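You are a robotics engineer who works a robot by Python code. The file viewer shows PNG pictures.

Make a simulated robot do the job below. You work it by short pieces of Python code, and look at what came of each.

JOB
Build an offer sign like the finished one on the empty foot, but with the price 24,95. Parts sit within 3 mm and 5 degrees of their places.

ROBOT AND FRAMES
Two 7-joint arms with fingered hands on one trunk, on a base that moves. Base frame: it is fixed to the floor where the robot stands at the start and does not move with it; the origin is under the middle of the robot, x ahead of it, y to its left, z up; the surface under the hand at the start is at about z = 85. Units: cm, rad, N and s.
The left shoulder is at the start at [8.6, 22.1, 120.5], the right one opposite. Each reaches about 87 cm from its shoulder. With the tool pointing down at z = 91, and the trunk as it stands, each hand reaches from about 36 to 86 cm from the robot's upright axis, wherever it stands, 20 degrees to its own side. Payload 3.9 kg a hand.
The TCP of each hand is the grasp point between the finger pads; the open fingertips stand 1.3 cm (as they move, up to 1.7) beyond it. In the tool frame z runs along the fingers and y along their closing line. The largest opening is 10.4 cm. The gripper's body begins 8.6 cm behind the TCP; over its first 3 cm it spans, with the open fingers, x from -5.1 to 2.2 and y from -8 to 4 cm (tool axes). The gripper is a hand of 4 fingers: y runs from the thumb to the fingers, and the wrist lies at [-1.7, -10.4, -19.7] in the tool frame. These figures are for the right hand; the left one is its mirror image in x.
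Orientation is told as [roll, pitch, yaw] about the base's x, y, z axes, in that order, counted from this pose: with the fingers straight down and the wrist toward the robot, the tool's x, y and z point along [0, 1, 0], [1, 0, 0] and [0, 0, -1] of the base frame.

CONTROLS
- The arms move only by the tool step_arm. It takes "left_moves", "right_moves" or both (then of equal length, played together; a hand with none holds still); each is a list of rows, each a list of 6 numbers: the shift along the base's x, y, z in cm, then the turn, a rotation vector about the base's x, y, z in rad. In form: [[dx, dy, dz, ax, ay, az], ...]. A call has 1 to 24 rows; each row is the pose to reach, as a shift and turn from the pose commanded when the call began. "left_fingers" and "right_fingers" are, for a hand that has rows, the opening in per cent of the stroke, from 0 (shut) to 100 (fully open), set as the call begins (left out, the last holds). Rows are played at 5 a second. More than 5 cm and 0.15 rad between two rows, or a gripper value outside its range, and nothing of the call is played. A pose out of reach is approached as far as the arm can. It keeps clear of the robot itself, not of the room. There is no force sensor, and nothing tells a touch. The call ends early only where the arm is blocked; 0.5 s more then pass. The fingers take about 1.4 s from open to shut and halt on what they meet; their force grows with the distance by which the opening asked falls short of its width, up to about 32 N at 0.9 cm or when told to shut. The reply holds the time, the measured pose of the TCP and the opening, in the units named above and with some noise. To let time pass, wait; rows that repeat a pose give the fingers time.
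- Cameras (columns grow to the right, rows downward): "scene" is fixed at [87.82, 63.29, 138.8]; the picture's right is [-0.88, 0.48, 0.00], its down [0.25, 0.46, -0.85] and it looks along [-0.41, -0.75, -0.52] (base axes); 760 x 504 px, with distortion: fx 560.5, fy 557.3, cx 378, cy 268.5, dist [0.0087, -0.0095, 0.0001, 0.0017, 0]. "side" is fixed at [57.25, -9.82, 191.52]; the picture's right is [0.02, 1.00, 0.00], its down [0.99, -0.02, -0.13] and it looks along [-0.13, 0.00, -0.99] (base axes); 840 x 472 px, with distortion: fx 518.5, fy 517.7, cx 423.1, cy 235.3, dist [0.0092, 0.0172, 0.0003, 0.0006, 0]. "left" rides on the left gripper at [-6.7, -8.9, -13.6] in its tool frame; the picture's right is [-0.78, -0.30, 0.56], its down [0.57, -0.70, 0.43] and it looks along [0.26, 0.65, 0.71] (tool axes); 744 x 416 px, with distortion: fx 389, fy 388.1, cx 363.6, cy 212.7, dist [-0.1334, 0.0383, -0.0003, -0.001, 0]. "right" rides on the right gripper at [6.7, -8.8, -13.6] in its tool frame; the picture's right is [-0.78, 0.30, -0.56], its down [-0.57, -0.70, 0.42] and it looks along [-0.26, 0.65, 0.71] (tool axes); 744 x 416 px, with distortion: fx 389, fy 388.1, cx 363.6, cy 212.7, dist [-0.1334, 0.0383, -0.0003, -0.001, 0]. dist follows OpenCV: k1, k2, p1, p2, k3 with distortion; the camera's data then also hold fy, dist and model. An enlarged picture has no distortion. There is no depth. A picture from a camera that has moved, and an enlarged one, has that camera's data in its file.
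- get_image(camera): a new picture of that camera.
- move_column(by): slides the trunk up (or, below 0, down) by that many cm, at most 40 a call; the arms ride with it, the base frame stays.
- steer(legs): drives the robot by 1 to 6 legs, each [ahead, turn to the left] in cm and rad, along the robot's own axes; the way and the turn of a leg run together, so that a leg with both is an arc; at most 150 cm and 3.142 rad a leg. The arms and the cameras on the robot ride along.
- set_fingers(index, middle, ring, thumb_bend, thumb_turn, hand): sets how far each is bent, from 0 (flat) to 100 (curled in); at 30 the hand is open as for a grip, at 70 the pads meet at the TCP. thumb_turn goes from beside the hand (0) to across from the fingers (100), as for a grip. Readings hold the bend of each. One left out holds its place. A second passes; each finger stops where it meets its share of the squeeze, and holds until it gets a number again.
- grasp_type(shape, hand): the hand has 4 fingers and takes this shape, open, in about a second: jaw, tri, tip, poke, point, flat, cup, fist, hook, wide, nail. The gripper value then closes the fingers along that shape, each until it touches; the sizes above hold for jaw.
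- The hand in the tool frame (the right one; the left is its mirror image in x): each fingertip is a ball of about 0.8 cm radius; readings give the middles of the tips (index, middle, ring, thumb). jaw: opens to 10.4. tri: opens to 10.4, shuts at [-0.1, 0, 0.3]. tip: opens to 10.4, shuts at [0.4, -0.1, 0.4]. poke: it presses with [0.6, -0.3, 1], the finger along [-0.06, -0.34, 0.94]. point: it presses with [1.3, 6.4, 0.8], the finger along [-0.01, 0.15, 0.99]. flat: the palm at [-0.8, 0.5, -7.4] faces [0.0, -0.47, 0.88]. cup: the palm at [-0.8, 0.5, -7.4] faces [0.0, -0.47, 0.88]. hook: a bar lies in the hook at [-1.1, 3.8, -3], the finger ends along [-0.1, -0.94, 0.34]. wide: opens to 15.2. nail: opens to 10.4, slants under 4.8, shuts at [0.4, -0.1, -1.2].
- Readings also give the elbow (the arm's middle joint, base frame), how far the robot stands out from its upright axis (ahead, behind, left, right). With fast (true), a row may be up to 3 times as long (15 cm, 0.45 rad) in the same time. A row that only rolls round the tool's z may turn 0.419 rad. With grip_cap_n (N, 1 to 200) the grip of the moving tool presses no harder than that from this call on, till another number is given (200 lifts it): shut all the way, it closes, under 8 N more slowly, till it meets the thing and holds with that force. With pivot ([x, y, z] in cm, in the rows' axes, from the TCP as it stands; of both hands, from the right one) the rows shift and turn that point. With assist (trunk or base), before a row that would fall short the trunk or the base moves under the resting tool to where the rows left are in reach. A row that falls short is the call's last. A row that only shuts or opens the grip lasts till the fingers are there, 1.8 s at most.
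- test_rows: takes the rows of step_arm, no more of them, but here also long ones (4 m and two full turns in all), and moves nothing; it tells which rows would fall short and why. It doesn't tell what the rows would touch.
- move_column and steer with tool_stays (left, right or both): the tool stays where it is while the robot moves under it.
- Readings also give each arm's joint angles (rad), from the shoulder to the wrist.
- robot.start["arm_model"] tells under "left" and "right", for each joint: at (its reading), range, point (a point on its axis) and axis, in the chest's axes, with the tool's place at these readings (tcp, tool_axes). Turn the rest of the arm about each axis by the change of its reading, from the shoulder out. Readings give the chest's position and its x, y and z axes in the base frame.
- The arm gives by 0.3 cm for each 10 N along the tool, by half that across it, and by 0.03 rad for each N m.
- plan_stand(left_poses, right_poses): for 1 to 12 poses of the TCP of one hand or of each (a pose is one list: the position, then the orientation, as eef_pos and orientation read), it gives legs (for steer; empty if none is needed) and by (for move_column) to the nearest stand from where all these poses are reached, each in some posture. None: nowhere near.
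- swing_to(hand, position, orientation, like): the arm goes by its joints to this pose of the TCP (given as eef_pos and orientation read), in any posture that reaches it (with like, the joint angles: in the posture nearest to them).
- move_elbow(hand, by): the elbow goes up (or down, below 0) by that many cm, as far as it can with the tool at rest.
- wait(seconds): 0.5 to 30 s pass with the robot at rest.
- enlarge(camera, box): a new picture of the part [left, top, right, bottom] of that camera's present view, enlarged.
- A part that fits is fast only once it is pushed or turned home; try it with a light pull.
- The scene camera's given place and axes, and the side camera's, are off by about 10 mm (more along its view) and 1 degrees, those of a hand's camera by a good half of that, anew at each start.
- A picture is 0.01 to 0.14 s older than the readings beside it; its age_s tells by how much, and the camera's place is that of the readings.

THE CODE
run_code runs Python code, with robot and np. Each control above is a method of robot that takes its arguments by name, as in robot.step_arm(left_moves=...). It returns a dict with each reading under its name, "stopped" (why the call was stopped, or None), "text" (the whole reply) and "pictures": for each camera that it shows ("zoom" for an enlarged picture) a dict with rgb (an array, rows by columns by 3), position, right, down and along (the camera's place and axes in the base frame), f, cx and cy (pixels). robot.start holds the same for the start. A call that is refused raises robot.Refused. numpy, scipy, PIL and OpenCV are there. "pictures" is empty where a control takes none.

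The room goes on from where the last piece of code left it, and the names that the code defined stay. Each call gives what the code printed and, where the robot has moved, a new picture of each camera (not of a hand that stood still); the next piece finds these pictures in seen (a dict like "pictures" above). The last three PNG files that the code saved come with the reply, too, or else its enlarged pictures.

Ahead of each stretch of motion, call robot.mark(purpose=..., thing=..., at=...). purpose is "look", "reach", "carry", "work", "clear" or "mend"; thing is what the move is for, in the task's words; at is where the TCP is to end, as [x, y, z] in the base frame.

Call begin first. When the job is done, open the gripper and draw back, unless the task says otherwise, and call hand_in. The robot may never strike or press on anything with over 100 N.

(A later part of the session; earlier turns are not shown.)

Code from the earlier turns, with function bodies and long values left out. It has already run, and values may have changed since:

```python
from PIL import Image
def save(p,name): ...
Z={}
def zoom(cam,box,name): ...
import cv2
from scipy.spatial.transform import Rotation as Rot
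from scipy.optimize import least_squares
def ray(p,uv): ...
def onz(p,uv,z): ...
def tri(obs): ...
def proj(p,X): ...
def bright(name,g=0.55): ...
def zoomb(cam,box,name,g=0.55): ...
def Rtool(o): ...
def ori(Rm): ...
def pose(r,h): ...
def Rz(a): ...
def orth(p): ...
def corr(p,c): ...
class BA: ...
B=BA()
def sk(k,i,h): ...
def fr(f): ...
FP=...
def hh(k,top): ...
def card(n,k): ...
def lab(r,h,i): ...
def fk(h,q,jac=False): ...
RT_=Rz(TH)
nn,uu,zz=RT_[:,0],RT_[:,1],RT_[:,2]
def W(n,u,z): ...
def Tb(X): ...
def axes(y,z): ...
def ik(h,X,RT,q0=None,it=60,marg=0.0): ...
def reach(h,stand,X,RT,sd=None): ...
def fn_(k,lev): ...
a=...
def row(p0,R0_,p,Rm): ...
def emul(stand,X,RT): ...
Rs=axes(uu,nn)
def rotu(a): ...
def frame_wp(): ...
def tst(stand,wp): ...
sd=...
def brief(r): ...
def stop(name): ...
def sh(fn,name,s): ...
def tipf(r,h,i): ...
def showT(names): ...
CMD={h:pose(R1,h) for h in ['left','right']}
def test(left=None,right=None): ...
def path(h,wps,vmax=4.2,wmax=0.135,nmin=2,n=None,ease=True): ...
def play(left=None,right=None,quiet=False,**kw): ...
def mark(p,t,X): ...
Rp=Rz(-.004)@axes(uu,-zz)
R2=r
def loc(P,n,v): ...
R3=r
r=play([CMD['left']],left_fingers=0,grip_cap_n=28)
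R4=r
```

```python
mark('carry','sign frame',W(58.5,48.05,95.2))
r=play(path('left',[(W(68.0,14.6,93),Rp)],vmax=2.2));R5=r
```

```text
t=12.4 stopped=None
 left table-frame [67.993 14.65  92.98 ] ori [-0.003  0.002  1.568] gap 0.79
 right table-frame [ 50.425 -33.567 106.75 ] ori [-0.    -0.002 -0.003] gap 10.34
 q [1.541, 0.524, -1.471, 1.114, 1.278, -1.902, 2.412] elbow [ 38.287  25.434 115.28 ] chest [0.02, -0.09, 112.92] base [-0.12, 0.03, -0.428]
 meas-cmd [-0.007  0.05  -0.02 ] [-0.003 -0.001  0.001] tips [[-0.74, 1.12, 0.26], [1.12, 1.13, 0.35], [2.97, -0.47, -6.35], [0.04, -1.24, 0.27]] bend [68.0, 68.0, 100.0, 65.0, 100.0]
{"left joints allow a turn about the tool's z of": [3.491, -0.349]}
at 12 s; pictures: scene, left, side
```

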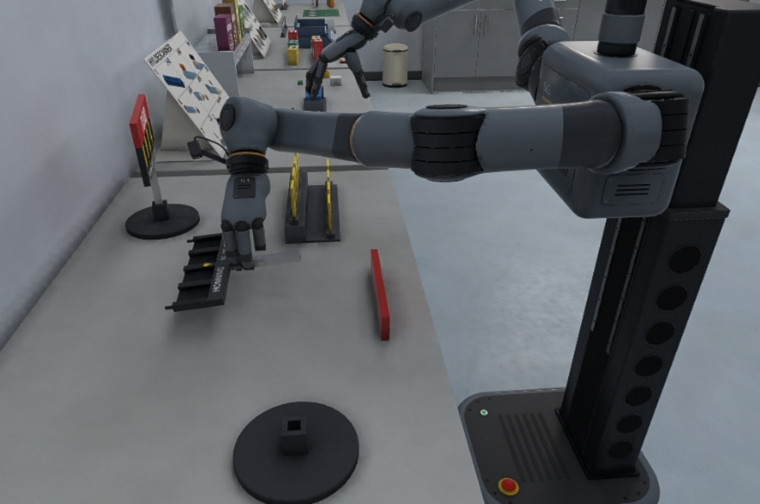

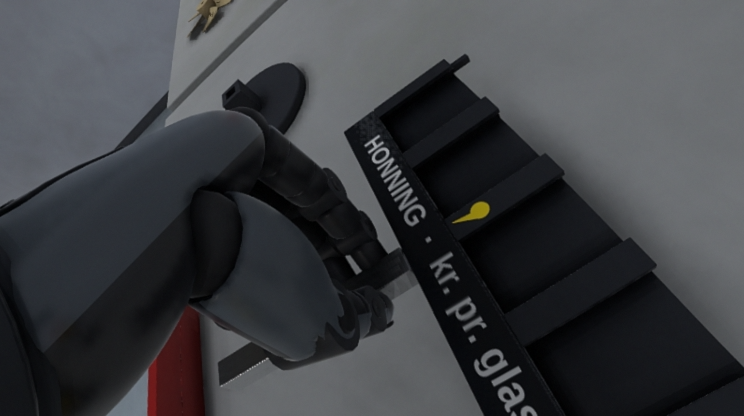

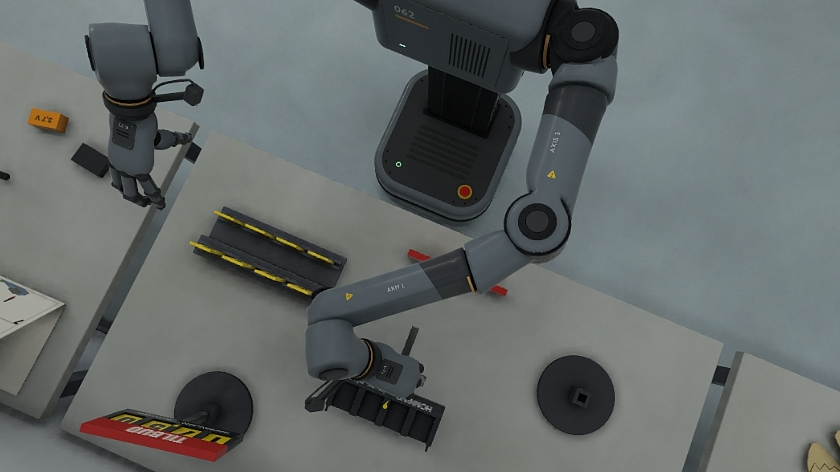

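```python
from scipy.ndimage import map_coordinates, gaussian_filter
def box(x0,x1,y0,y1,z0,z1): return (np.array([x0,y0,z0],float),np.array([x1,y1,z1],float))
# upright frame: x away from the viewer, y left, z up; origin where the post meets the bar
def frame_model(t=.6,w=10.3,b=2.28,h=7.46,p=.675,L=11.45,s=5.0,l=.635,e=.93,dv=.3,lip=.28,back=.28):
    M=[box(-p,p,-p,p,-L,0),box(-t,t,-w,w,0,b),box(t-back,t,-w,w,b,h)]
    for j in (-1,0,1): M+=[box(-t,-t+lip,j*s-l,j*s+l,b,h),box(-t+lip,t-back,j*s-dv,j*s+dv,b,h)]
    for q in (-1,1):
        M+=[box(-t,-t+lip,*sorted([q*w,q*(w-e)]),b,h),box(-t+lip,t-back,*sorted([q*w,q*(w-2*dv)]),b,h),box(-.2,.2,q*10-.2,q*10+.2,h,h+1.3)]
    return M
FM=frame_model()
SM=[box(-1.44,1.44,.75,1.44,1.25,4.7),box(-1.44,1.44,-1.44,-.75,1.25,4.7),box(.75,1.44,-.75,.75,1.25,4.7),box(-1.44,-.75,-.75,.75,1.25,4.7)]
def edges(M,step=.25):
    P=[];D=[]
    for lo,hi in M:
        for a in range(3):
            b,c=[i for i in range(3) if i!=a];n=max(1,int((hi[a]-lo[a])/step))
            for vb in (lo[b],hi[b]):
                for vc in (lo[c],hi[c]):
                    X=np.zeros((n,3));X[:,a]=lo[a]+(np.arange(n)+.5)/n*(hi[a]-lo[a]);X[:,b]=vb;X[:,c]=vc
                    # keep only true creases: 1 or 3 of the 4 quadrants filled
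                    cnt=np.zeros(n)
                    for sb in (-1,1):
                        for sc in (-1,1):
                            Y=X.copy();Y[:,b]+=sb*.01;Y[:,c]+=sc*.01
                            cnt+=np.any([np.all((Y>l)&(Y<h),1) for l,h in M],0)
                    k=(cnt==1)
                    P.append(X[k]);D.append(np.tile(np.eye(3)[a],(k.sum(),1)))
    return np.concatenate(P),np.concatenate(D)
def hidden(X,cam,M,t,Rm,eps=.012):
    o=(cam-t)@Rm;Y=(X-t)@Rm;d=Y-o;d[np.abs(d)<1e-9]=1e-9;hid=np.zeros(len(X),bool)
    for lo,hi in M:
        a=(lo+eps-o)/d;b=(hi-eps-o)/d
        t0=np.minimum(a,b).max(1);t1=np.maximum(a,b).min(1)
        hid|=(t0<t1)&(t0<1)&(t1>0)
    return hid
def view(name,cam,off=None):
    p=corr(Z[name],B.P[cam]);p['name']=name
    if off is not None: p['position']=p['position']+off
    return p
def visible(p,M,t,Rm,occ=(),step=.25,E=None):
    P,D=E or edges(M,step);X=P@Rm.T+t
    k=~hidden(X,p['position'],M,t,Rm)
    for Mo,to,Ro in occ: k&=~hidden(X,p['position'],Mo,to,Ro)
    uv=proj(p,X);H,Wd=p['rgb'].shape[:2]
    k&=(uv[:,0]>3)&(uv[:,0]<Wd-4)&(uv[:,1]>3)&(uv[:,1]<H-4)&((X-p['position'])@p['along']>1)
    for m in p.get('mask',[]): k&=np.array([cv2.pointPolygonTest(np.array(m,np.float32),(float(a),float(b)),False)<0 for a,b in uv])
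    return P[k],D[k]
def overlay(p,objs,fn=None,g=.55,step=.12,pts=None):
    im=(np.clip((p['rgb']/255.)**g*1.1,0,1)*255).astype(np.uint8).copy()
    cols=[(0,255,0),(255,0,255),(0,200,255),(255,128,0)]
    for i,(M,t,Rm) in enumerate(objs):
        P,D=visible(p,M,t,Rm,[o for j,o in enumerate(objs) if j!=i],step)
        if len(P):
            for u,v in proj(p,P@Rm.T+t): cv2.circle(im,(int(round(u*8)),int(round(v*8))),6,cols[i%4],-1,cv2.LINE_AA,3)
    if pts is not None:
        for u,v in proj(p,pts): cv2.circle(im,(int(u),int(v)),3,(255,0,0),1)
    Image.fromarray(im).save(fn or p['name']+'_o.png')
def search(p,uv,nr,k,thr=2.0):
    if 'sm' not in p: p['sm']=gaussian_filter(((p['rgb']/255.)**.55*255),(1.0,1.0,0))
    s=np.arange(-k-1,k+1.01,.5);tg=np.stack([-nr[:,1],nr[:,0]],1);pr=0
    for a in (-2,0,2):
        Q=uv[:,None,:]+s[None,:,None]*nr[:,None,:]+a*tg[:,None,:]
        pr=pr+np.stack([map_coordinates(p['sm'][...,c],[Q[...,1],Q[...,0]],order=1,mode='nearest') for c in range(3)],-1)/3
    g=np.linalg.norm(pr[:,2:]-pr[:,:-2],axis=2)/np.sqrt(3);s=s[1:-1]
    pk=np.zeros_like(g);pk[:,1:-1]=g[:,1:-1]*((g[:,1:-1]>=g[:,:-2])&(g[:,1:-1]>=g[:,2:]))
    sc=np.sqrt(pk)*np.exp(-.5*(s/(k*.7))**2)*(pk>thr);i=sc.argmax(1);j=np.arange(len(i));ok=sc[j,i]>0
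    i=np.clip(i,1,len(s)-2);a,b,c=g[j,i-1],g[j,i],g[j,i+1];d=np.clip(.5*(a-c)/np.minimum(a-2*b+c,-1e-6),-1,1)*.5
    return s[i]+d,ok,b
def efit(M,t,Rm,views,occ=(),ks=(14,10,7,5,4,3),sig=(1,1,1,.2,.2,.2),step=.2,thr=2.0,verbose=True,axes_=None):
    E=edges(M,step);t0,R0_=t.copy(),Rm.copy();x=np.zeros(6);sig=np.array(sig,float);A=RT_ if axes_ is None else axes_
    ps=lambda x:(t0+A@x[:3],Rot.from_rotvec(A@x[3:]).as_matrix()@R0_)
    for k in ks:
        t,Rm=ps(x);dat=[]
        for p in views:
            P,D=visible(p,M,t,Rm,occ,E=E)
            if len(P)==0: continue
            uv=proj(p,P@Rm.T+t);tg=proj(p,(P+.05*D)@Rm.T+t)-uv;tg/=np.linalg.norm(tg,axis=1)[:,None]+1e-9;nr=np.stack([tg[:,1],-tg[:,0]],1)
            d,ok,g=search(p,uv,nr,k,thr);dat.append((p,P[ok],(uv+d[:,None]*nr)[ok],nr[ok],np.minimum(1,np.sqrt(g[ok]/8))*p.get('w',1)))
        def f(x):
            t,Rm=ps(x)
            return np.concatenate([((proj(p,P@Rm.T+t)-q)*nr).sum(1)*w for p,P,q,nr,w in dat if len(P)])
        s=max(1,k/3)
        def ff(x):
            e=f(x);return np.r_[np.sign(e)*s*np.sqrt(np.log1p((e/s)**2)),3*x/sig]
        r=least_squares(ff,x,x_scale=[1,1,1,.1,.1,.1]);x=r.x
    t,Rm=ps(x)
    if verbose: print('fit n',[len(d[1]) for d in dat],'med px',[round(float(np.median(np.abs(((proj(p,P@Rm.T+t)-q)*nr).sum(1)))),2) for p,P,q,nr,w in dat if len(P)],'step',x,'sd',3*np.sqrt(np.diag(np.linalg.inv(r.jac.T@r.jac))))
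    return t,Rm
def desc(t,Rm): return '%s rot %s'%(Tb(t),Rot.from_matrix(RT_.T@Rm).as_rotvec())
def grab(cam,bx,name): Z[name]=robot.enlarge(camera=cam,box=[int(v) for v in bx])['pictures']['zoom'];return view(name,cam)
def grab_at(cam,pts,name,pad=8,minw=0):
    p=corr(robot.get_image(camera=cam)['pictures'][cam],B.P[cam]);uv=proj(p,pts);H,Wd=p['rgb'].shape[:2]
    lo=uv.min(0)-pad;hi=uv.max(0)+pad
    return grab(cam,[max(0,lo[0]),max(0,lo[1]),min(Wd,hi[0]),min(H,hi[1])],name)
# frame in hand as gripped (flat)
tf=loc(B.P,'frame',[0,0,.5]);Rf=Rz(B.P['frame'][2])@np.array([[0,0,1],[0,1,0],[-1,0,0]],float)
p4,Rm4=pose(R4,'left');p5,Rm5=pose(R5,'left')
Hf=(Rm4.T@(tf-p4),Rm4.T@Rf);print(Hf)
t=p5+Rm5@Hf[0];Rm=Rm5@Hf[1]
dR=Rot.from_rotvec(uu*.07+zz*-.03).as_matrix();c=p5-zz*.3;t=c+dR@(t-c);Rm=dR@Rm
v1=grab('left',[330,40,744,416],'l_h1');v2=grab('scene',[155,220,315,320],'c_h1');v3=grab('side',[315,315,460,460],'s_h1')
v1['mask']=[[(0,0),(130,60),(210,200),(215,330),(0,416)]]
t,Rm=efit(FM,t,Rm,[v1,v2,v3]);print(desc(t,Rm),Rot.from_matrix(RT_.T@Rm@np.array([[0,0,1],[0,1,0],[-1,0,0]],float).T).as_rotvec())
for v in (v1,v2,v3): overlay(v,[(FM,t,Rm)])
```

```text
(array([-2.508, -0.018,  0.715]), array([[ 0.001, -0.002, -1.   ],
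       [ 0.001,  1.   , -0.002],
       [ 1.   , -0.001,  0.001]]))
fit n [692, 694, 876] med px [1.34, 0.59, 0.83] step [ 0.027 -0.064 -0.247 -0.018  0.008  0.067] sd [0.008 0.007 0.009 0.001 0.002 0.001]
[70.493 14.484 91.846] rot [-0.044  1.648  0.007] [-0.023  0.077  0.032]
at 12 s; pictures: l_h1_o.png, c_h1_o.png, s_h1_o.png
```

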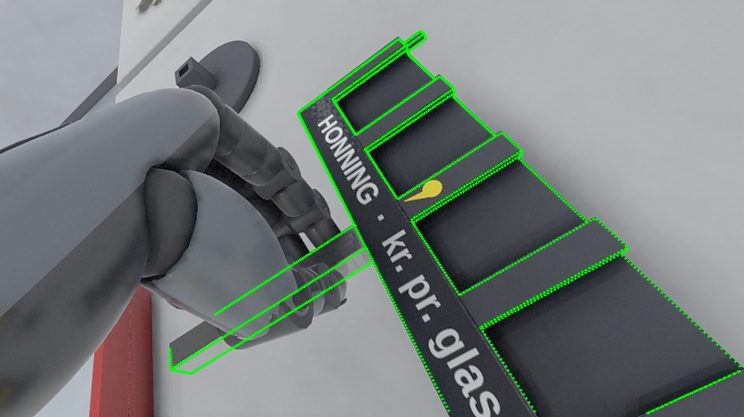

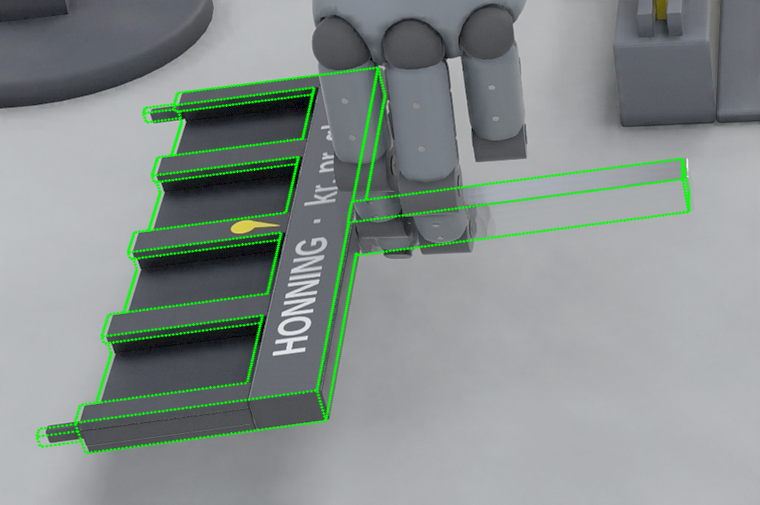

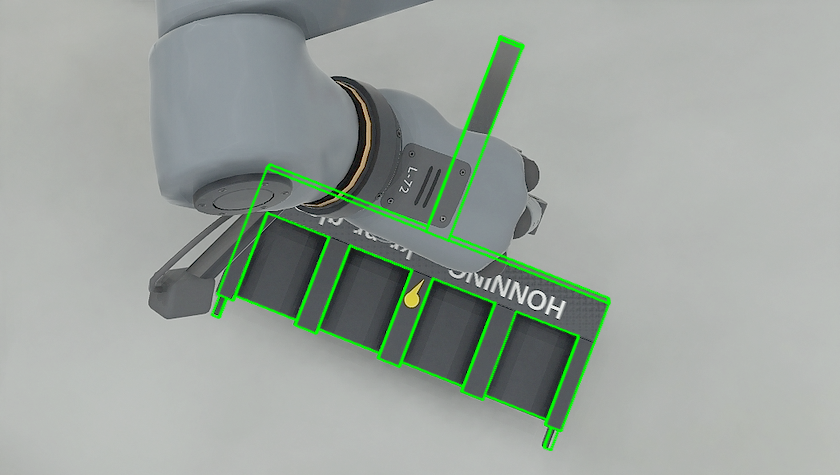

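```python
Hf=(Rm5.T@(t-p5),Rm5.T@Rm);print(Hf)
def hand_for(H,t,Rm):
    Rh=Rm@H[1].T;return t-Rh@H[0],Rh
tS=loc(B.P,'foot',[0,0,0]);RS=Rz(B.P['foot'][2])
Xh,Rh=hand_for(Hf,tS+zz*(4.7+11.45+1.5),RS);print(Tb(Xh))
from scipy.spatial.transform import Slerp
def mid(Ra,Rb,s): return Slerp([0,1],Rot.from_matrix([Ra,Rb]))(s).as_matrix()
wp=[(W(65,26,100),mid(Rp,Rh,.35)),(W(60,42,103),mid(Rp,Rh,.85)),(Xh,Rh)]
pa=path('left',wp,vmax=3.5,wmax=.11);print(len(pa))
print(test(pa))
print(test(wp+[(Xh-zz*5.3,Rh)]))
print(test(wp+[(Xh-zz*6.3,Rh)]))
print(test(wp+[(Xh-zz*5.3,Rh),(Xh-zz*5.3-nn*6,Rh)]))
q,e,m,el=reach('left',(0,0,0,113),Xh-zz*5,Rh,[[0,.5,-.3,1.9,-.8,-.7,2.8]]);print(q,el,Tb(Xh-zz*5+Rh@np.array([1.7,-10.4,-19.7])))
```

```text
(array([-2.498, -0.156,  1.137]), array([[ 0.078,  0.036, -0.996],
       [-0.022,  0.999,  0.034],
       [ 0.997,  0.019,  0.079]]))
[ 57.946  48.262 100.029]
17
every row is in reach
every row is in reach
every row is in reach
every row is in reach
[ 0.066 -0.198  0.549  1.754 -1.341 -0.13   2.716] [11.378 18.087 84.562] [38.779 37.361 91.433]
at 12 s; pictures: scene, side
```

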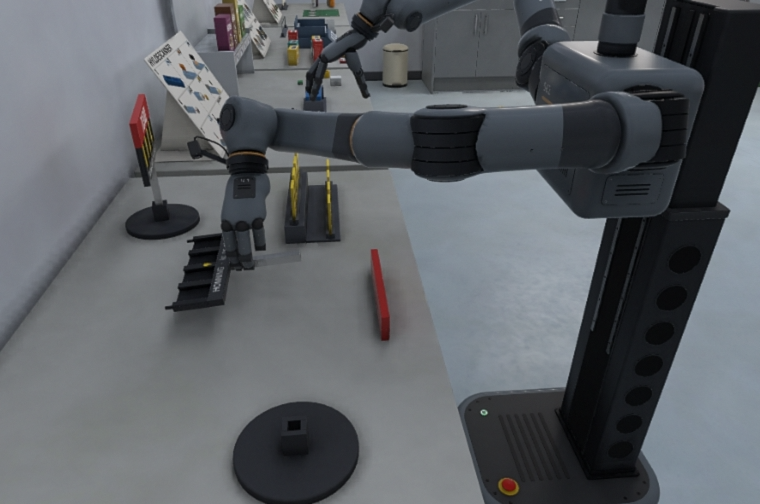

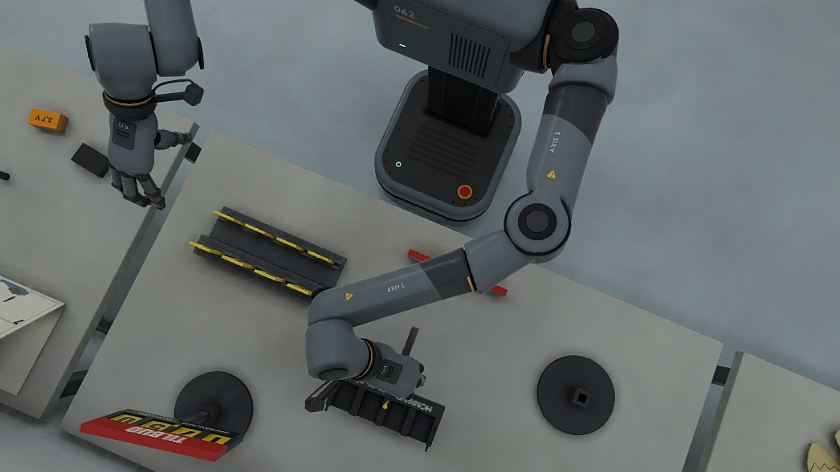

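```python
wp=[(W(65.5,23,99.5),mid(Rp,Rh,.4)),(W(60.5,40,102.5),mid(Rp,Rh,.88)),(Xh,Rh)]
pa=path('left',wp,vmax=3.5,wmax=.12);tt=test(pa);print(len(pa),tt,test(wp+[(Xh-zz*6,Rh)]))
if 'every' in tt:
    r=play(pa);R6=r
```

```text
17 every row is in reach every row is in reach
t=16.5 stopped=None
 left table-frame [57.66  48.288 99.94 ] ori [-1.224 -1.302  1.165] gap 0.0
 right table-frame [ 50.405 -33.499 106.77 ] ori [-0.    -0.002 -0.003] gap 10.34
 q [-0.157, 0.504, 0.091, 1.876, -0.986, -0.7, 3.007] elbow [ 5.239 36.278 87.67 ] chest [-0.0, -0.04, 112.83] base [-0.13, 0.03, -0.428]
 meas-cmd [-0.286  0.026 -0.089] [ 0.002  0.003 -0.004] tips [[-0.71, 0.55, 0.44], [1.14, 0.0, 0.24], [3.06, -0.39, -6.52], [-0.06, -0.25, 0.08]] bend [71.0, 72.0, 100.0, 72.0, 100.0]
{"left joints allow a turn about the tool's z of": [0.175, -2.443]}
at 16 s; pictures: scene, left, side
```

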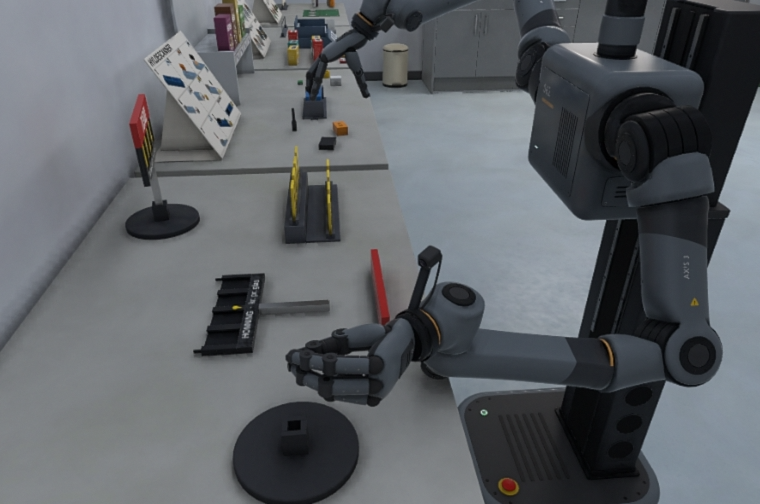

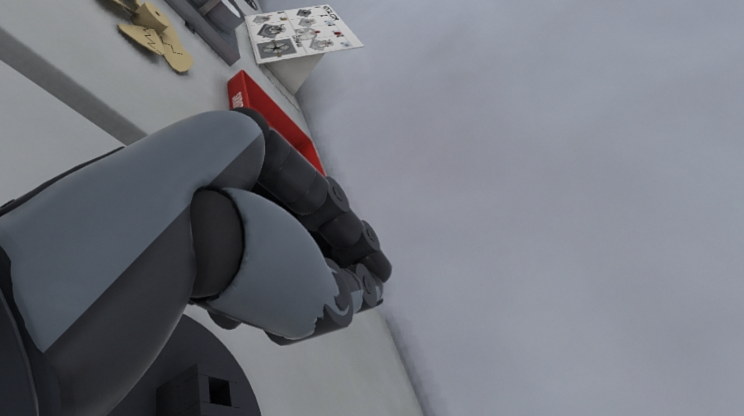

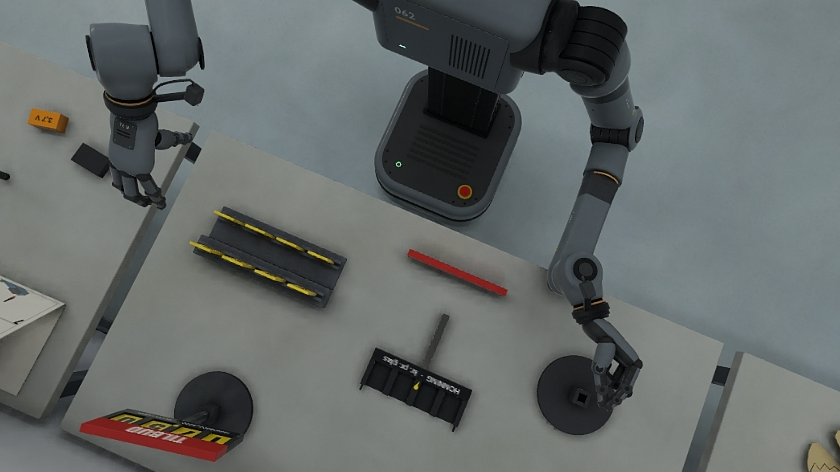

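```python
Rflat=np.array([[0,0,1],[0,1,0],[-1,0,0]],float)
for nm,rr in [('R3',R3),('R4',R4),('R5',R5)]:
    Z[nm]=rr['pictures']['left']
for nm,rr,H in [('R3',R3,None),('R4',R4,None),('R5',R5,Hf),('l_h1',R5,Hf)]:
    v=view(nm,'left');ph,Rh_=pose(rr,'left')
    v['mask']=[[(0,0),(130,60),(210,200),(215,330),(0,416)]] if nm=='l_h1' else [[(0,200),(330,130),(395,260),(400,340),(280,385),(265,345),(0,330)]]
    t,Rm=(tf,Rf) if H is None else (ph+Rh_@H[0],Rh_@H[1])
    t,Rm=efit(FM,t,Rm,[v],ks=(8,6,4,3,2,2),verbose=False)
    print(nm,Z[nm].get('age_s'),'junction',Rh_.T@(t-ph),'post at x=0',Rh_.T@(t-2.5*Rm[:,2]-ph),'rot',Rot.from_matrix(RT_.T@Rm@Rflat.T).as_rotvec(),'z',t[2])
v2=grab('scene',[185,260,340,365],'c_d1');v3=grab('side',[345,305,490,440],'s_d1')
sd=corr(R6['pictures']['side'],B.P['side']);a=onz(sd,(376,348),86.2);b=onz(sd,(474,389),86.2)
t=(a+b)/2;t[2]=85.65;Rm=Rz(np.arctan2(*(b-a)[[1,0]])-np.pi/2)@Rflat
t,Rm=efit(FM,t,Rm,[v2,v3]);print(desc(t,Rm),Rot.from_matrix(RT_.T@Rm@Rflat.T).as_rotvec())
tf2,Rf2=t,Rm
for v in (v2,v3): overlay(v,[(FM,t,Rm)])
v=view('l_g2','left');overlay(v,[(FM,tf,Rf)],pts=np.array([tipf(R4,'left',i)(0) for i in (0,1,3)]))
```

```text
Traceback (most recent call last):
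  File "code34", line 4, in <module>
    Z[nm]=rr['pictures']['left']
          ~~~~~~~~~~~~~~^^^^^^^^
KeyError: 'left'
at 16 s; pictures: none, as the robot has not moved
```

```python
for nm,rr,H in [('l_g1',R3,None),('l_g2',R4,None),('l_h1',R5,Hf)]:
    v=view(nm,'left');ph,Rh_=pose(rr,'left')
    v['mask']=[[(0,0),(130,60),(210,200),(215,330),(0,416)]] if nm=='l_h1' else [[(0,0),(200,0),(320,130),(345,280),(130,350),(80,310),(0,310)]]
    t,Rm=(tf,Rf) if H is None else (ph+Rh_@H[0],Rh_@H[1])
    if nm=='l_g2': Rm=Rz(.03)@Rm
    t,Rm=efit(FM,t,Rm,[v],ks=(14,10,8,6,4,3,3),verbose=True)
    print(nm,'junction',Rh_.T@(t-ph),'post at x=0',Rh_.T@(t-2.5*Rm[:,2]-ph),'rot',Rot.from_matrix(RT_.T@Rm@Rflat.T).as_rotvec(),'z',t[2])
    if nm=='l_g2': overlay(v,[(FM,t,Rm)],pts=np.array([tipf(R4,'left',i)(0) for i in (0,1,3)]))
v2=grab('scene',[185,260,340,365],'c_d1');v3=grab('side',[345,305,490,440],'s_d1')
sd=corr(seen['side'],B.P['side']);a=onz(sd,(376,348),86.2);b=onz(sd,(474,389),86.2)
t=(a+b)/2;t[2]=85.65;Rm=Rz(np.arctan2(*(b-a)[[1,0]])-np.pi/2)@Rflat
t,Rm=efit(FM,t,Rm,[v2,v3]);print(desc(t,Rm),Rot.from_matrix(RT_.T@Rm@Rflat.T).as_rotvec())
tf2,Rf2=t,Rm
for v in (v2,v3): overlay(v,[(FM,t,Rm)])
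```

```text
fit n [289] med px [0.41] step [0.05  0.052 0.007 0.002 0.017 0.003] sd [0.009 0.017 0.025 0.007 0.003 0.002]
l_g1 junction [-2.545  0.039  0.728] post at x=0 [-0.045  0.035  0.683] rot [ 0.002  0.017 -0.   ] z 85.60493877546573
fit n [302] med px [0.37] step [ 0.015  0.     0.045  0.001  0.017 -0.001] sd [0.009 0.017 0.025 0.007 0.003 0.002]
l_g2 junction [-2.523 -0.018  0.67 ] post at x=0 [-0.025 -0.087  0.625] rot [0.001 0.017 0.026] z 85.64278237380192
fit n [695] med px [0.32] step [ 0.017  0.027  0.098  0.001 -0.006 -0.003] sd [0.009 0.012 0.024 0.003 0.004 0.001]
l_h1 junction [-2.515 -0.129  1.038] post at x=0 [-0.023 -0.207  0.856] rot [-0.022  0.072  0.029] z 91.94470933355518
fit n [983, 1042] med px [0.35, 0.45] step [ 0.196 -0.171 -0.03   0.001  0.011 -0.023] sd [0.006 0.008 0.008 0.001 0.001 0.001]
[66.02 18.73 85.62] rot [ 0.008  1.582 -0.006] [ 0.002  0.011 -0.009]
at 16 s; pictures: l_g2_o.png, c_d1_o.png, s_d1_o.png
```

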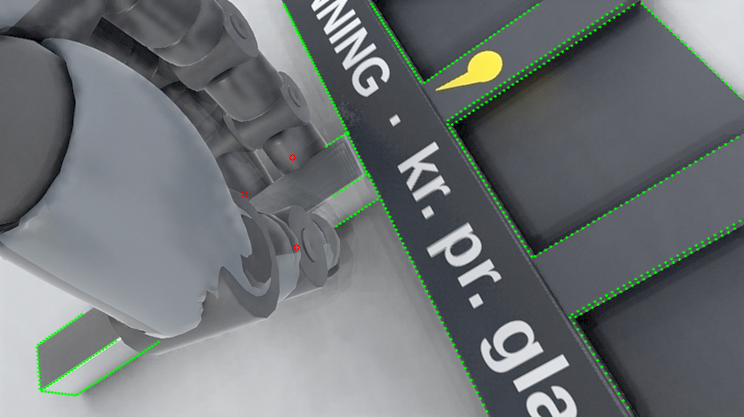

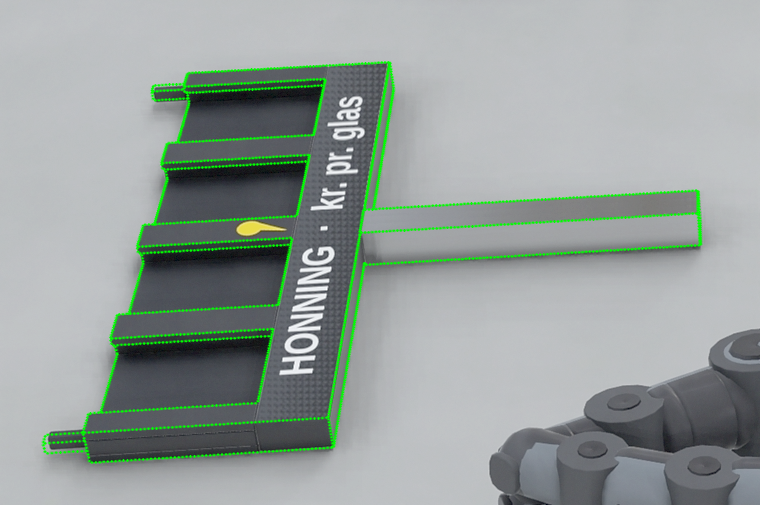

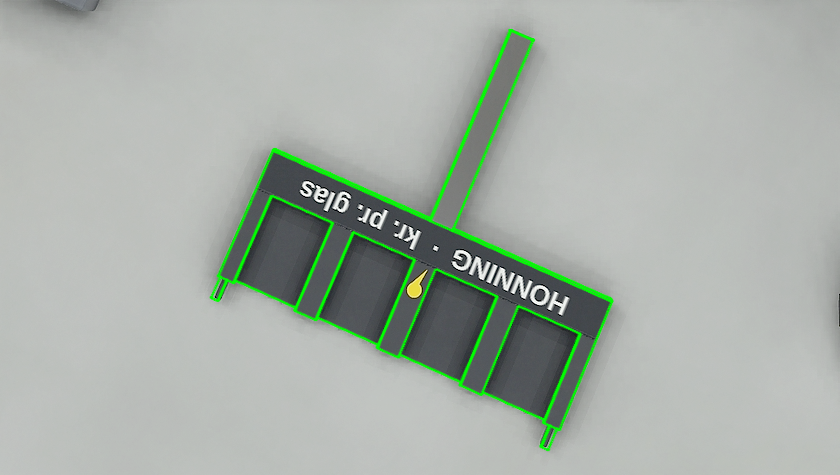

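```python
tips=np.array([tipf(R6,'left',i)(0) for i in (0,1,3)])
def ballov(v,tips,fn,r=.77,g=.5):
    im=(np.clip((v['rgb']/255.)**g*1.1,0,1)*255).astype(np.uint8).copy()
    for X,c in zip(tips,[(255,0,0),(0,255,0),(0,128,255)]):
        uv=proj(v,X)[0];rr=r*v['f']/((X-v['position'])@v['along'])
        cv2.circle(im,(int(uv[0]*8),int(uv[1]*8)),int(rr*8),c,1,cv2.LINE_AA,3)
    Image.fromarray(im).save(fn)
v=grab('left',[290,190,440,340],'l_tips');ballov(v,tips,'a.png')
v=grab('scene',[270,330,380,405],'c_tips');ballov(v,tips,'b.png')
v=view('l_g2','left');ballov(v,np.array([tipf(R4,'left',i)(0) for i in (0,1,3)]),'c.png')
```

```text
at 16 s; pictures: a.png, b.png, c.png
```

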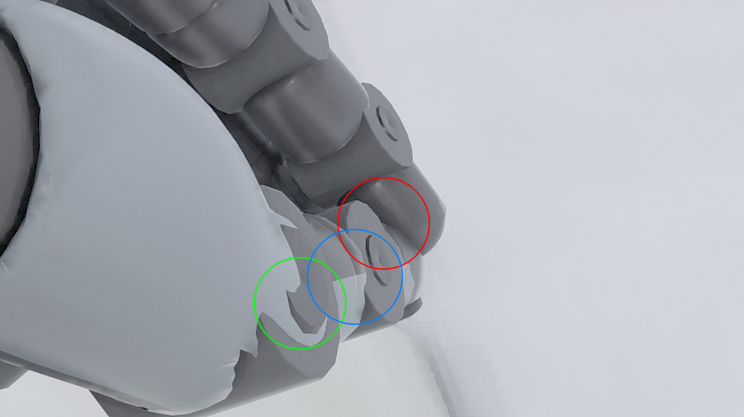

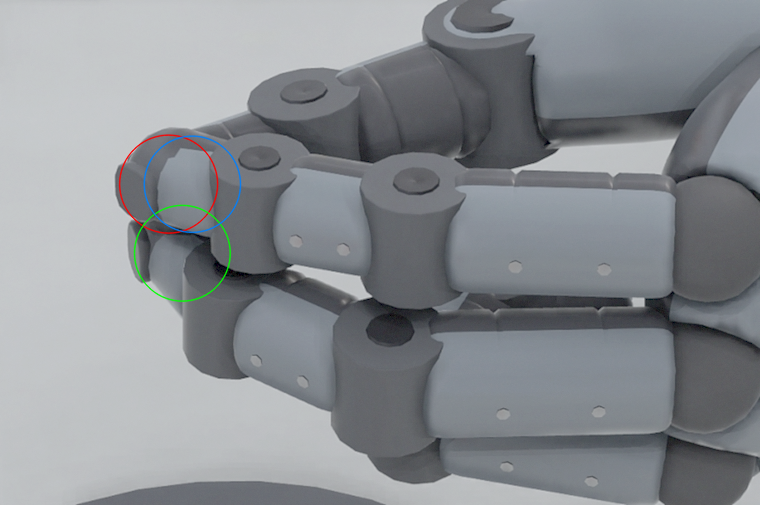

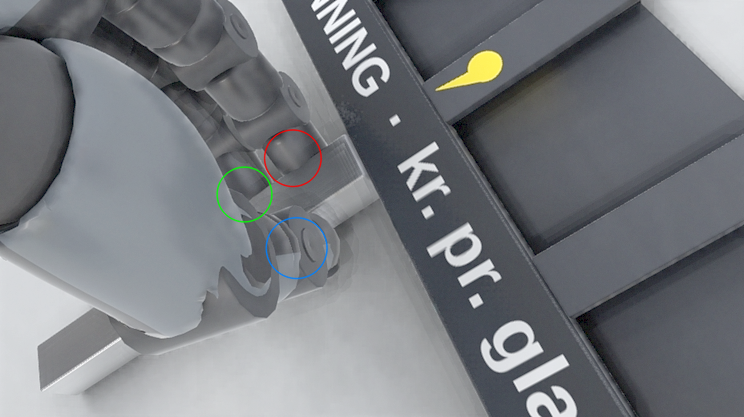

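```python
import os
print(sorted(os.listdir('.')))
print(Z['l_h1']['age_s'],Z['c_h1']['age_s'],Z['s_h1']['age_s'])
```

```text
['.link', '.mark', '.new', '.shown', 'a.png', 'b.png', 'c.png', 'c_d1_o.png', 'c_fin.png', 'c_fin1_b.png', 'c_foot.png', 'c_fr1_b.png', 'c_fr2_b.png', 'c_frame.png', 'c_g1_b.png', 'c_h1_o.png', 'c_head.png', 'c_lh2_b.png', 'c_lh3_b.png', 'c_lh_b.png', 'c_rack.png', 'c_rack1_b.png', 'c_rack2_b.png', 'c_sock_b.png', 'l_foot3_b.png', 'l_foot_b.png', 'l_fr1_b.png', 'l_fr2_b.png', 'l_fr3_b.png', 'l_frame.png', 'l_g1_b.png', 'l_g2_b.png', 'l_g2_o.png', 'l_h1_o.png', 'l_head_b.png', 'l_post2_b.png', 'l_post3_b.png', 'now.json', 'pics', 'printed.txt', 'r_fr1_b.png', 'r_frame.png', 'r_post_b.png', 'r_rack.png', 'r_rack2_b.png', 'r_rack3_b.png', 's_d1_o.png', 's_fin.png', 's_fin1_b.png', 's_fin2_b.png', 's_foot_b.png', 's_fr1_b.png', 's_frame.png', 's_h1_o.png', 's_head.png', 's_lh2_b.png', 's_lh3_b.png', 's_lh_b.png', 's_rack.png', 's_rack1_b.png', 's_rack2_b.png', 's_rh2_b.png', 's_rh_b.png']
0.084 0.114 0.081
at 16 s; pictures: none, as the robot has not moved
```

```python
l=sorted(os.listdir('pics'),key=lambda f:os.path.getmtime('pics/'+f));print(len(l));print(l[-60:])
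```

```text
236
['138_right.png', '041_left.png', '099_zoom.json', '038_left.json', '124_right.json', '121_right.png', '126_left.png', '006_zoom.json', '139_zoom.png', '126_side.json', '006_zoom.png', '116_zoom.json', '138_scene.png', '138_side.png', '004_zoom.json', '134_scene.png', '021_zoom.json', '123_zoom.json', '119_zoom.png', '093_left.png', '108_side.png', '129_zoom.png', '019_zoom.json', '024_zoom.png', '000_side.json', '010_zoom.png', '124_left.png', '112_side.png', '129_zoom.json', '038_left.png', '013_zoom.png', '114_zoom.png', '025_zoom.png', '096_scene.json', '036_left.json', '003_zoom.png', '102_zoom.json', '028_zoom.png', '034_scene.json', '096_right.json', '017_zoom.png', '009_zoom.json', '002_zoom.png', '028_zoom.json', '126_scene.png', '034_side.png', '134_left.png', '114_zoom.json', '019_zoom.png', '026_zoom.png', '005_zoom.json', '015_zoom.png', '001_scene.json', '134_right.png', '000_right.json', '000_side.png', '126_right.png', '134_left.json', '031_zoom.png', '123_zoom.png']
at 16 s; pictures: none, as the robot has not moved
```

```python
import json
for f in sorted(l):
    if f.endswith('left.json') and int(f[:3])>105:
        d=json.load(open('pics/'+f));P_=np.array(d['position']);print(f,Tb(P_),d.get('age_s'),end=' ')
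        if abs(P_[2]-Z['l_h1']['position'][2])<.3:
            d={k:(np.array(v) if isinstance(v,list) else v) for k,v in d.items()};d['rgb']=np.array(Image.open('pics/'+f[:-4]+'png').convert('RGB'));Z['tmp']=d
            v=view('tmp','left');v['mask']=[[(0,200),(330,130),(395,260),(400,340),(280,385),(265,345),(0,330)]]
            t,Rm=efit(FM,p5+Rm5@Hf[0],Rm5@Hf[1],[v],ks=(5,4,3,2,2),verbose=False)
            print('post at x=0',Rm5.T@(t-2.5*Rm[:,2]-p5),'rot',Rot.from_matrix(RT_.T@Rm@Rflat.T).as_rotvec(),end='')
        print()
```

```text
108_left.json [ 49.829   9.074 120.12 ] 0.086 
112_left.json [ 74.787   5.604 104.65 ] 0.093 
121_left.json [ 74.978   5.471 100.18 ] 0.112 
124_left.json [ 74.96    5.463 100.15 ] 0.115 
126_left.json [ 74.793   5.761 106.62 ] 0.084 post at x=0 [-0.02  -0.204  0.854] rot [-0.022  0.072  0.029]
134_left.json [ 74.793   5.761 106.62 ] 0.084 post at x=0 [-0.02  -0.204  0.854] rot [-0.022  0.072  0.029]
138_left.json [ 43.837  38.998 105.44 ] 0.107
at 16 s; pictures: none, as the robot has not moved
```

```python
yawf=-0.009
Rp2=Rz(yawf)@rotu(.08)@axes(uu,-zz)
G=tf2+Rz(yawf)@(-2.0*nn);G[2]=86.1
mark('mend','sign frame',G)
wp=[(W(60.5,38,102),mid(Rp2,CMD['left'][1],.8)),(W(63.5,22,97),mid(Rp2,CMD['left'][1],.25)),(G+zz*3.2,Rp2)]
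pa=path('left',wp,vmax=4.2,wmax=.135);tt=test(pa+[(G,Rp2)]);print(len(pa),tt)
if 'every' in tt:
    r=play(pa,left_fingers=24);R7=r
    v=grab('left',[300,60,744,416],'l_p2');v['mask']=[[(0,0),(130,60),(230,200),(235,330),(0,416)]]
    t,Rm=efit(FM,tf2,Rf2,[v]);print(desc(t,Rm));overlay(v,[(FM,t,Rm)])
```

```text
15 every row is in reach
t=19.9 stopped=None
 left table-frame [64.029 18.621 89.1  ] ori [0.064 0.062 1.558] gap 2.34
 right table-frame [ 50.408 -33.531 106.79 ] ori [-0.    -0.002 -0.003] gap 10.34
 q [0.972, -0.215, 0.188, 0.97, -0.848, -2.016, 1.532] elbow [31.431 12.476 97.92 ] chest [-0.05, -0.1, 112.76] base [-0.13, 0.03, -0.428]
 meas-cmd [ 0.009 -0.127 -0.2  ] [ 0.001 -0.    -0.003] tips [[-0.93, 2.06, 0.37], [1.08, 2.04, 0.39], [2.96, -0.69, -5.39], [0.01, -2.09, 0.33]] bend [61.0, 60.0, 95.0, 62.0, 100.0]
{"left joints allow a turn about the tool's z of": [3.665, 0.0]}
fit n [725] med px [0.33] step [ 0.054  0.147 -0.059  0.005  0.005  0.002] sd [0.01  0.013 0.027 0.003 0.004 0.001]
[66.074 18.876 85.561] rot [ 0.01   1.587 -0.   ]
at 20 s; pictures: scene, left, side, l_p2_o.png
```

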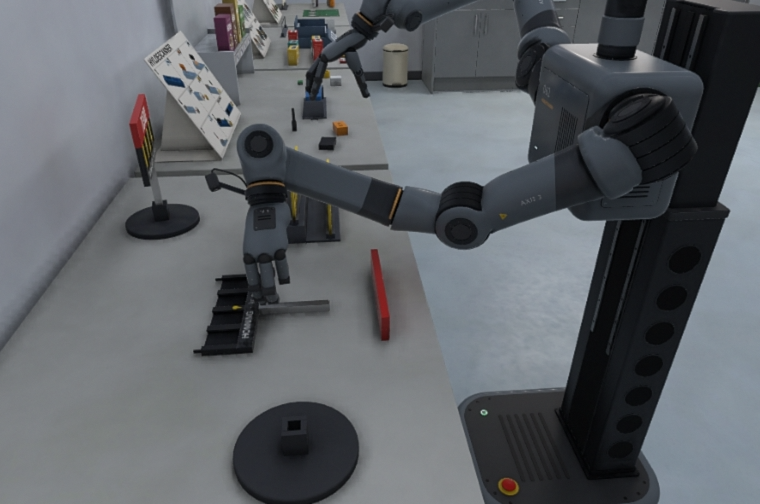

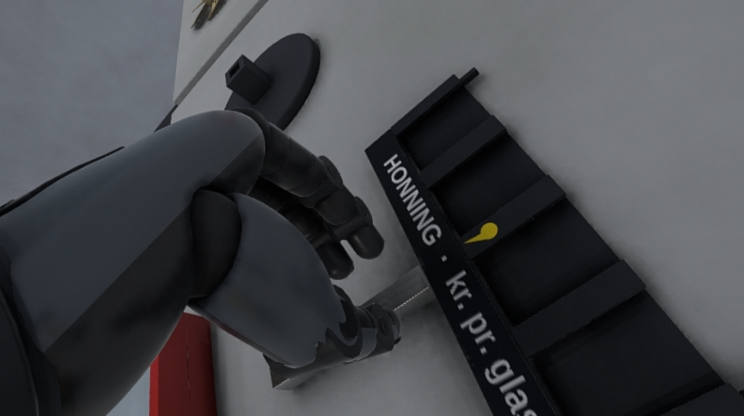

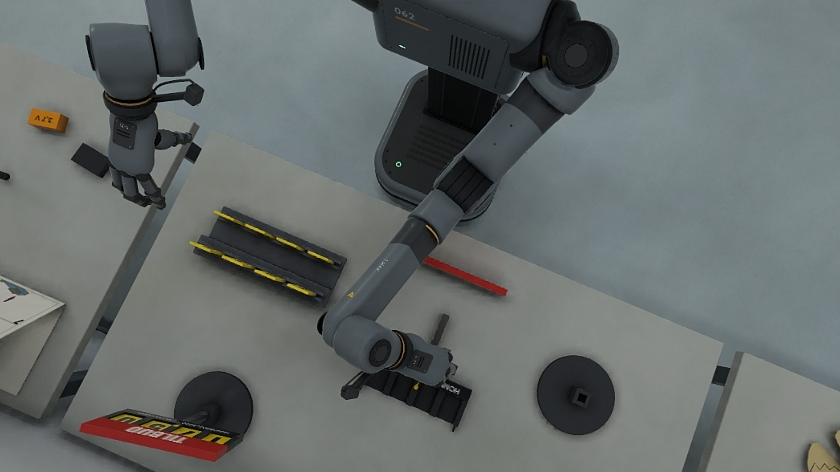

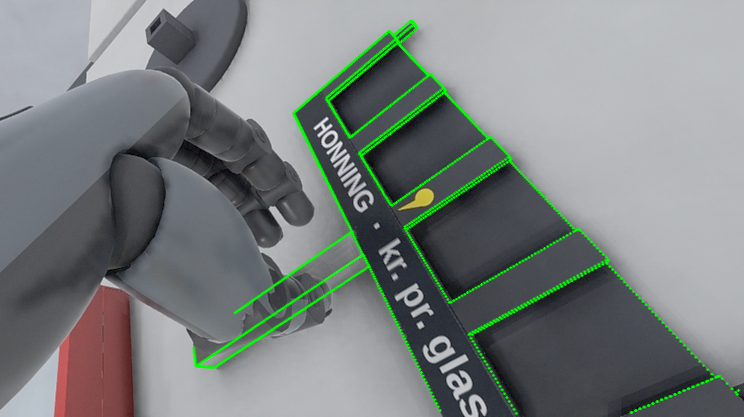

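```python
G2=CMD['left'][0]+W(0.03,0.25,-3.1)
pa=path('left',[(G2+zz*1.3,Rp2),(G2,Rp2)],vmax=1.4);print(len(pa),test(pa))
r=play(pa);R8=r
def inhand(r,H=None,t=None,Rm=None,name='l_ih',ks=(12,9,6,4,3,3),show=True):
    ph,Rh_=pose(r,'left')
    if H is not None: t,Rm=ph+Rh_@H[0],Rh_@H[1]
    v=grab('left',[300,60,744,416],name);v['mask']=[[(0,0),(130,60),(330,200),(335,330),(230,370),(0,416)]]
    t,Rm=efit(FM,t,Rm,[v],ks=ks)
    H=(Rh_.T@(t-ph),Rh_.T@Rm);a=H[1][:,2]
    print('world',desc(t,Rm),'| in hand: junction',H[0],'post z at index/thumb/middle',[round(float((H[0]+a*(x-H[0][0])/a[0])[2]),3) for x in (-.75,0,1.1)],'axis',a,'roll %.3f'%H[1][2,1])
    if show: overlay(v,[(FM,t,Rm)])
    return H
H8=inhand(R8,t=t,Rm=Rm)
```

```text
4 every row is in reach
t=21.1 stopped=None
 left table-frame [64.    18.904 86.28 ] ori [0.061 0.057 1.558] gap 2.34
 right table-frame [ 50.475 -33.533 106.76 ] ori [-0.    -0.002 -0.003] gap 10.34
 q [0.915, -0.178, 0.101, 0.96, -0.752, -1.991, 1.597] elbow [31.014 13.374 96.82 ] chest [-0.22, 0.08, 112.85] base [-0.13, 0.03, -0.428]
 meas-cmd [-0.05  -0.094  0.08 ] [ 0.002 -0.005 -0.003] tips [[-0.93, 2.06, 0.37], [1.08, 2.04, 0.39], [2.96, -0.69, -5.39], [0.01, -2.09, 0.33]] bend [61.0, 60.0, 95.0, 61.0, 100.0]
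{"left joints allow a turn about the tool's z of": [3.665, -0.524]}
fit n [547] med px [0.26] step [ 0.025 -0.053 -0.096 -0.001 -0.005  0.   ] sd [0.01  0.014 0.04  0.003 0.008 0.002]
world [66.099 18.824 85.465] rot [ 0.009  1.582 -0.001] | in hand: junction [-2.156 -0.057  0.655] post z at index/thumb/middle [0.745, 0.793, 0.864] axis [-0.998  0.006 -0.064] roll -0.003
at 21 s; pictures: scene, left, side, l_ih_o.png
```

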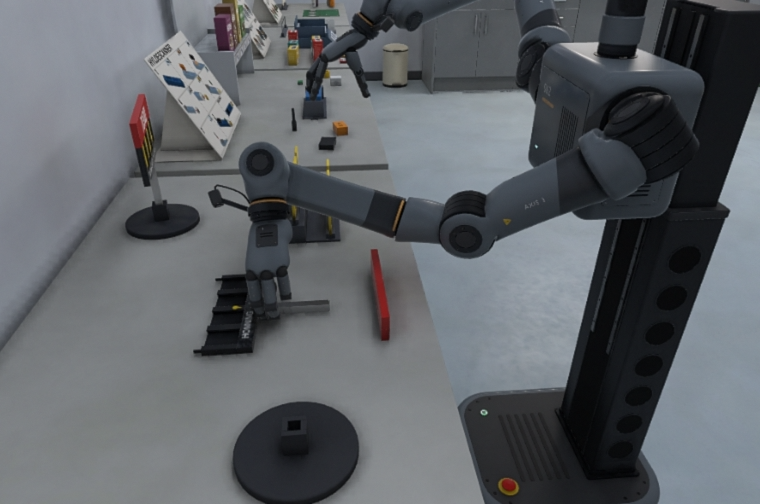

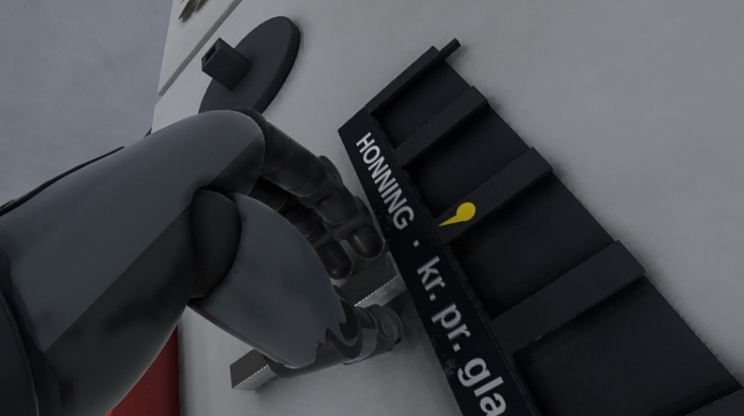

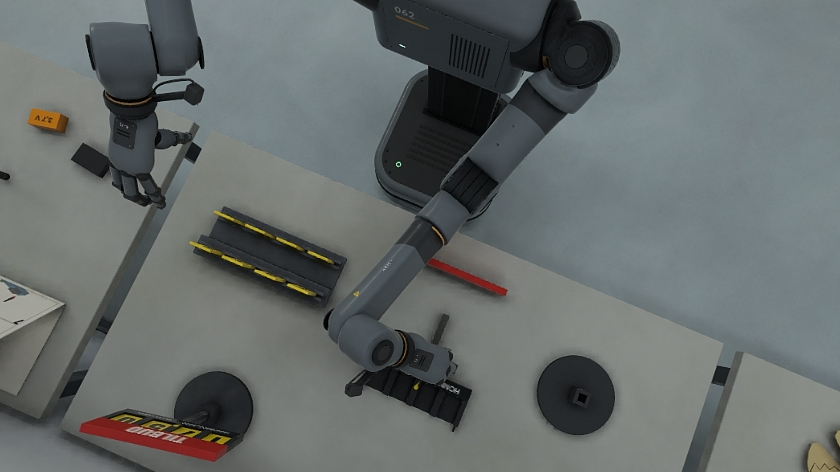

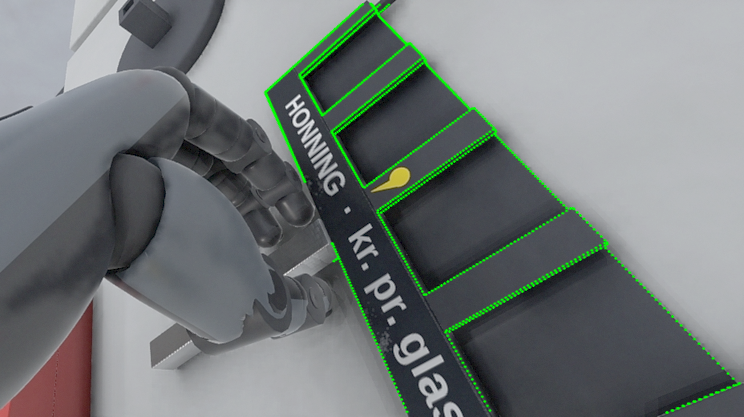

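```python
tips=np.array([tipf(R8,'left',i)(0) for i in (0,1,3)])
v=grab('left',[300,205,430,350],'l_t8');ballov(v,tips,'a.png')
v=grab('scene',[235,270,315,330],'c_t8');ballov(v,tips,'b.png')
v=grab('left',[215,170,520,400],'l_t9')
t,Rm=efit(FM,tf2,Rf2,[view('l_ih','left'),v],ks=(8,6,4,3,3));ph,Rh_=pose(R8,'left');print(Rh_.T@(t-ph),Rh_.T@Rm[:,2]);overlay(v,[(FM,t,Rm)])
```

```text
fit n [671, 308] med px [0.34, 0.56] step [ 0.082  0.087 -0.13   0.003  0.004  0.003] sd [0.007 0.01  0.016 0.002 0.002 0.001]
[-2.155 -0.064  0.631] [-0.998  0.006 -0.06 ]
at 21 s; pictures: a.png, b.png, l_t9_o.png
```

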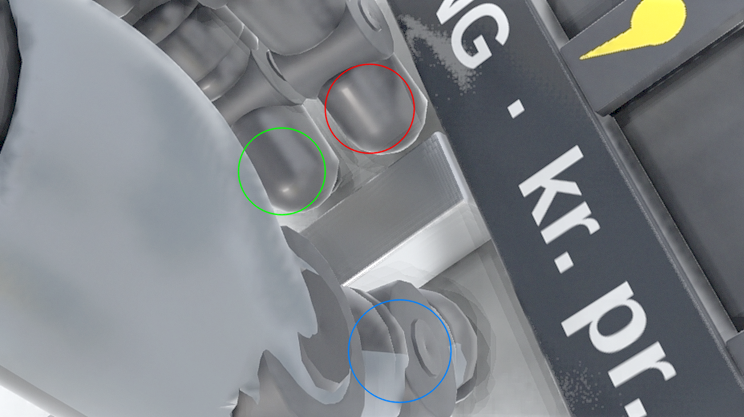

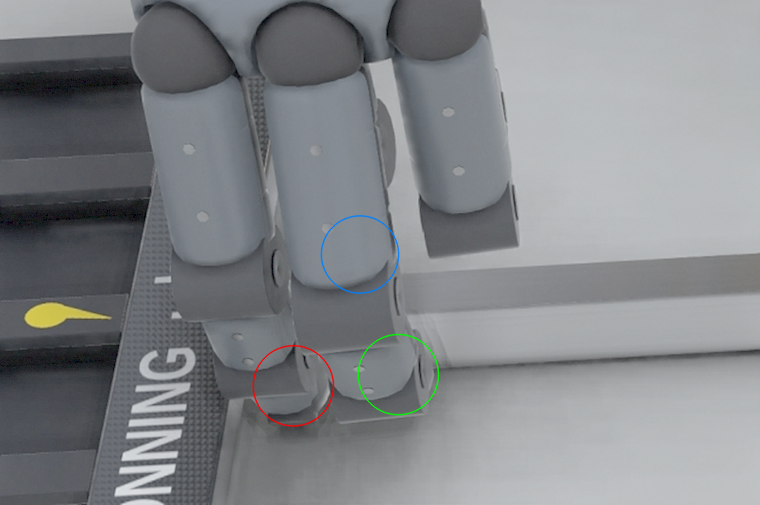

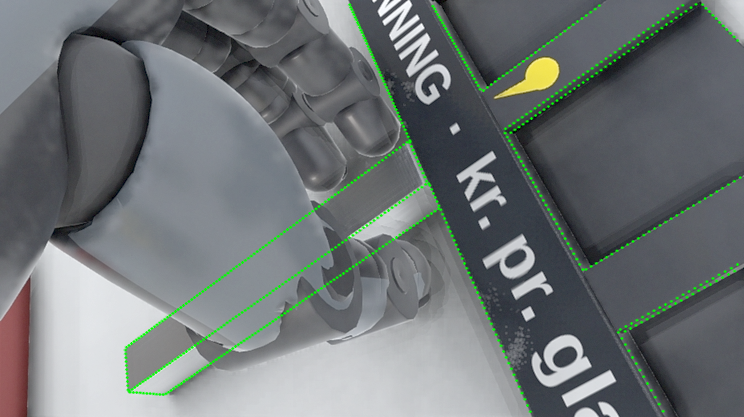

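```python
v=view('s_foot','side');C=loc(B.P,'foot',[0,0,0])
print('disc r',[round(float(np.linalg.norm((onz(v,uv,86.1)-C)[:2])),2) for uv in [(577,240),(372,448),(520,385),(350,30)]])
Xc,Rc=CMD['left'];Xc=Xc-zz*.2
nose=tf2+Rf2@np.array([.6,0,7.46])
def tilt_about(X,Rm,a,piv,ax):
    D=Rot.from_rotvec(ax*a).as_matrix();return piv+D@(X-piv),D@Rm
X1,R1_=tilt_about(Xc,Rc,.135,nose,Rf2[:,1]);print(Tb(X1-Xc))
psi=-.35
X2=W(68.2,41.6,X1[2]);R2_=Rz(psi)@R1_
print(test([(Xc,Rc),(X1,R1_),(X2,R2_)]))
print(test([(Xc,Rc),(X1,R1_),(X2,R2_),(X2-zz*1.3,Rz(psi)@rotu(.04)@Rc),(X2+zz*8,Rz(psi)@rotu(-.5)@Rc),(W(58.5,48.2,101),rotu(.05)@Rs),(W(58.5,48.2,94.5),rotu(.05)@Rs)]))
```

```text
disc r [7.42, 7.51, 7.31, 7.51]
[ 0.229 -0.004  1.259]
every row is in reach
every row is in reach
at 21 s; pictures: scene, side
```

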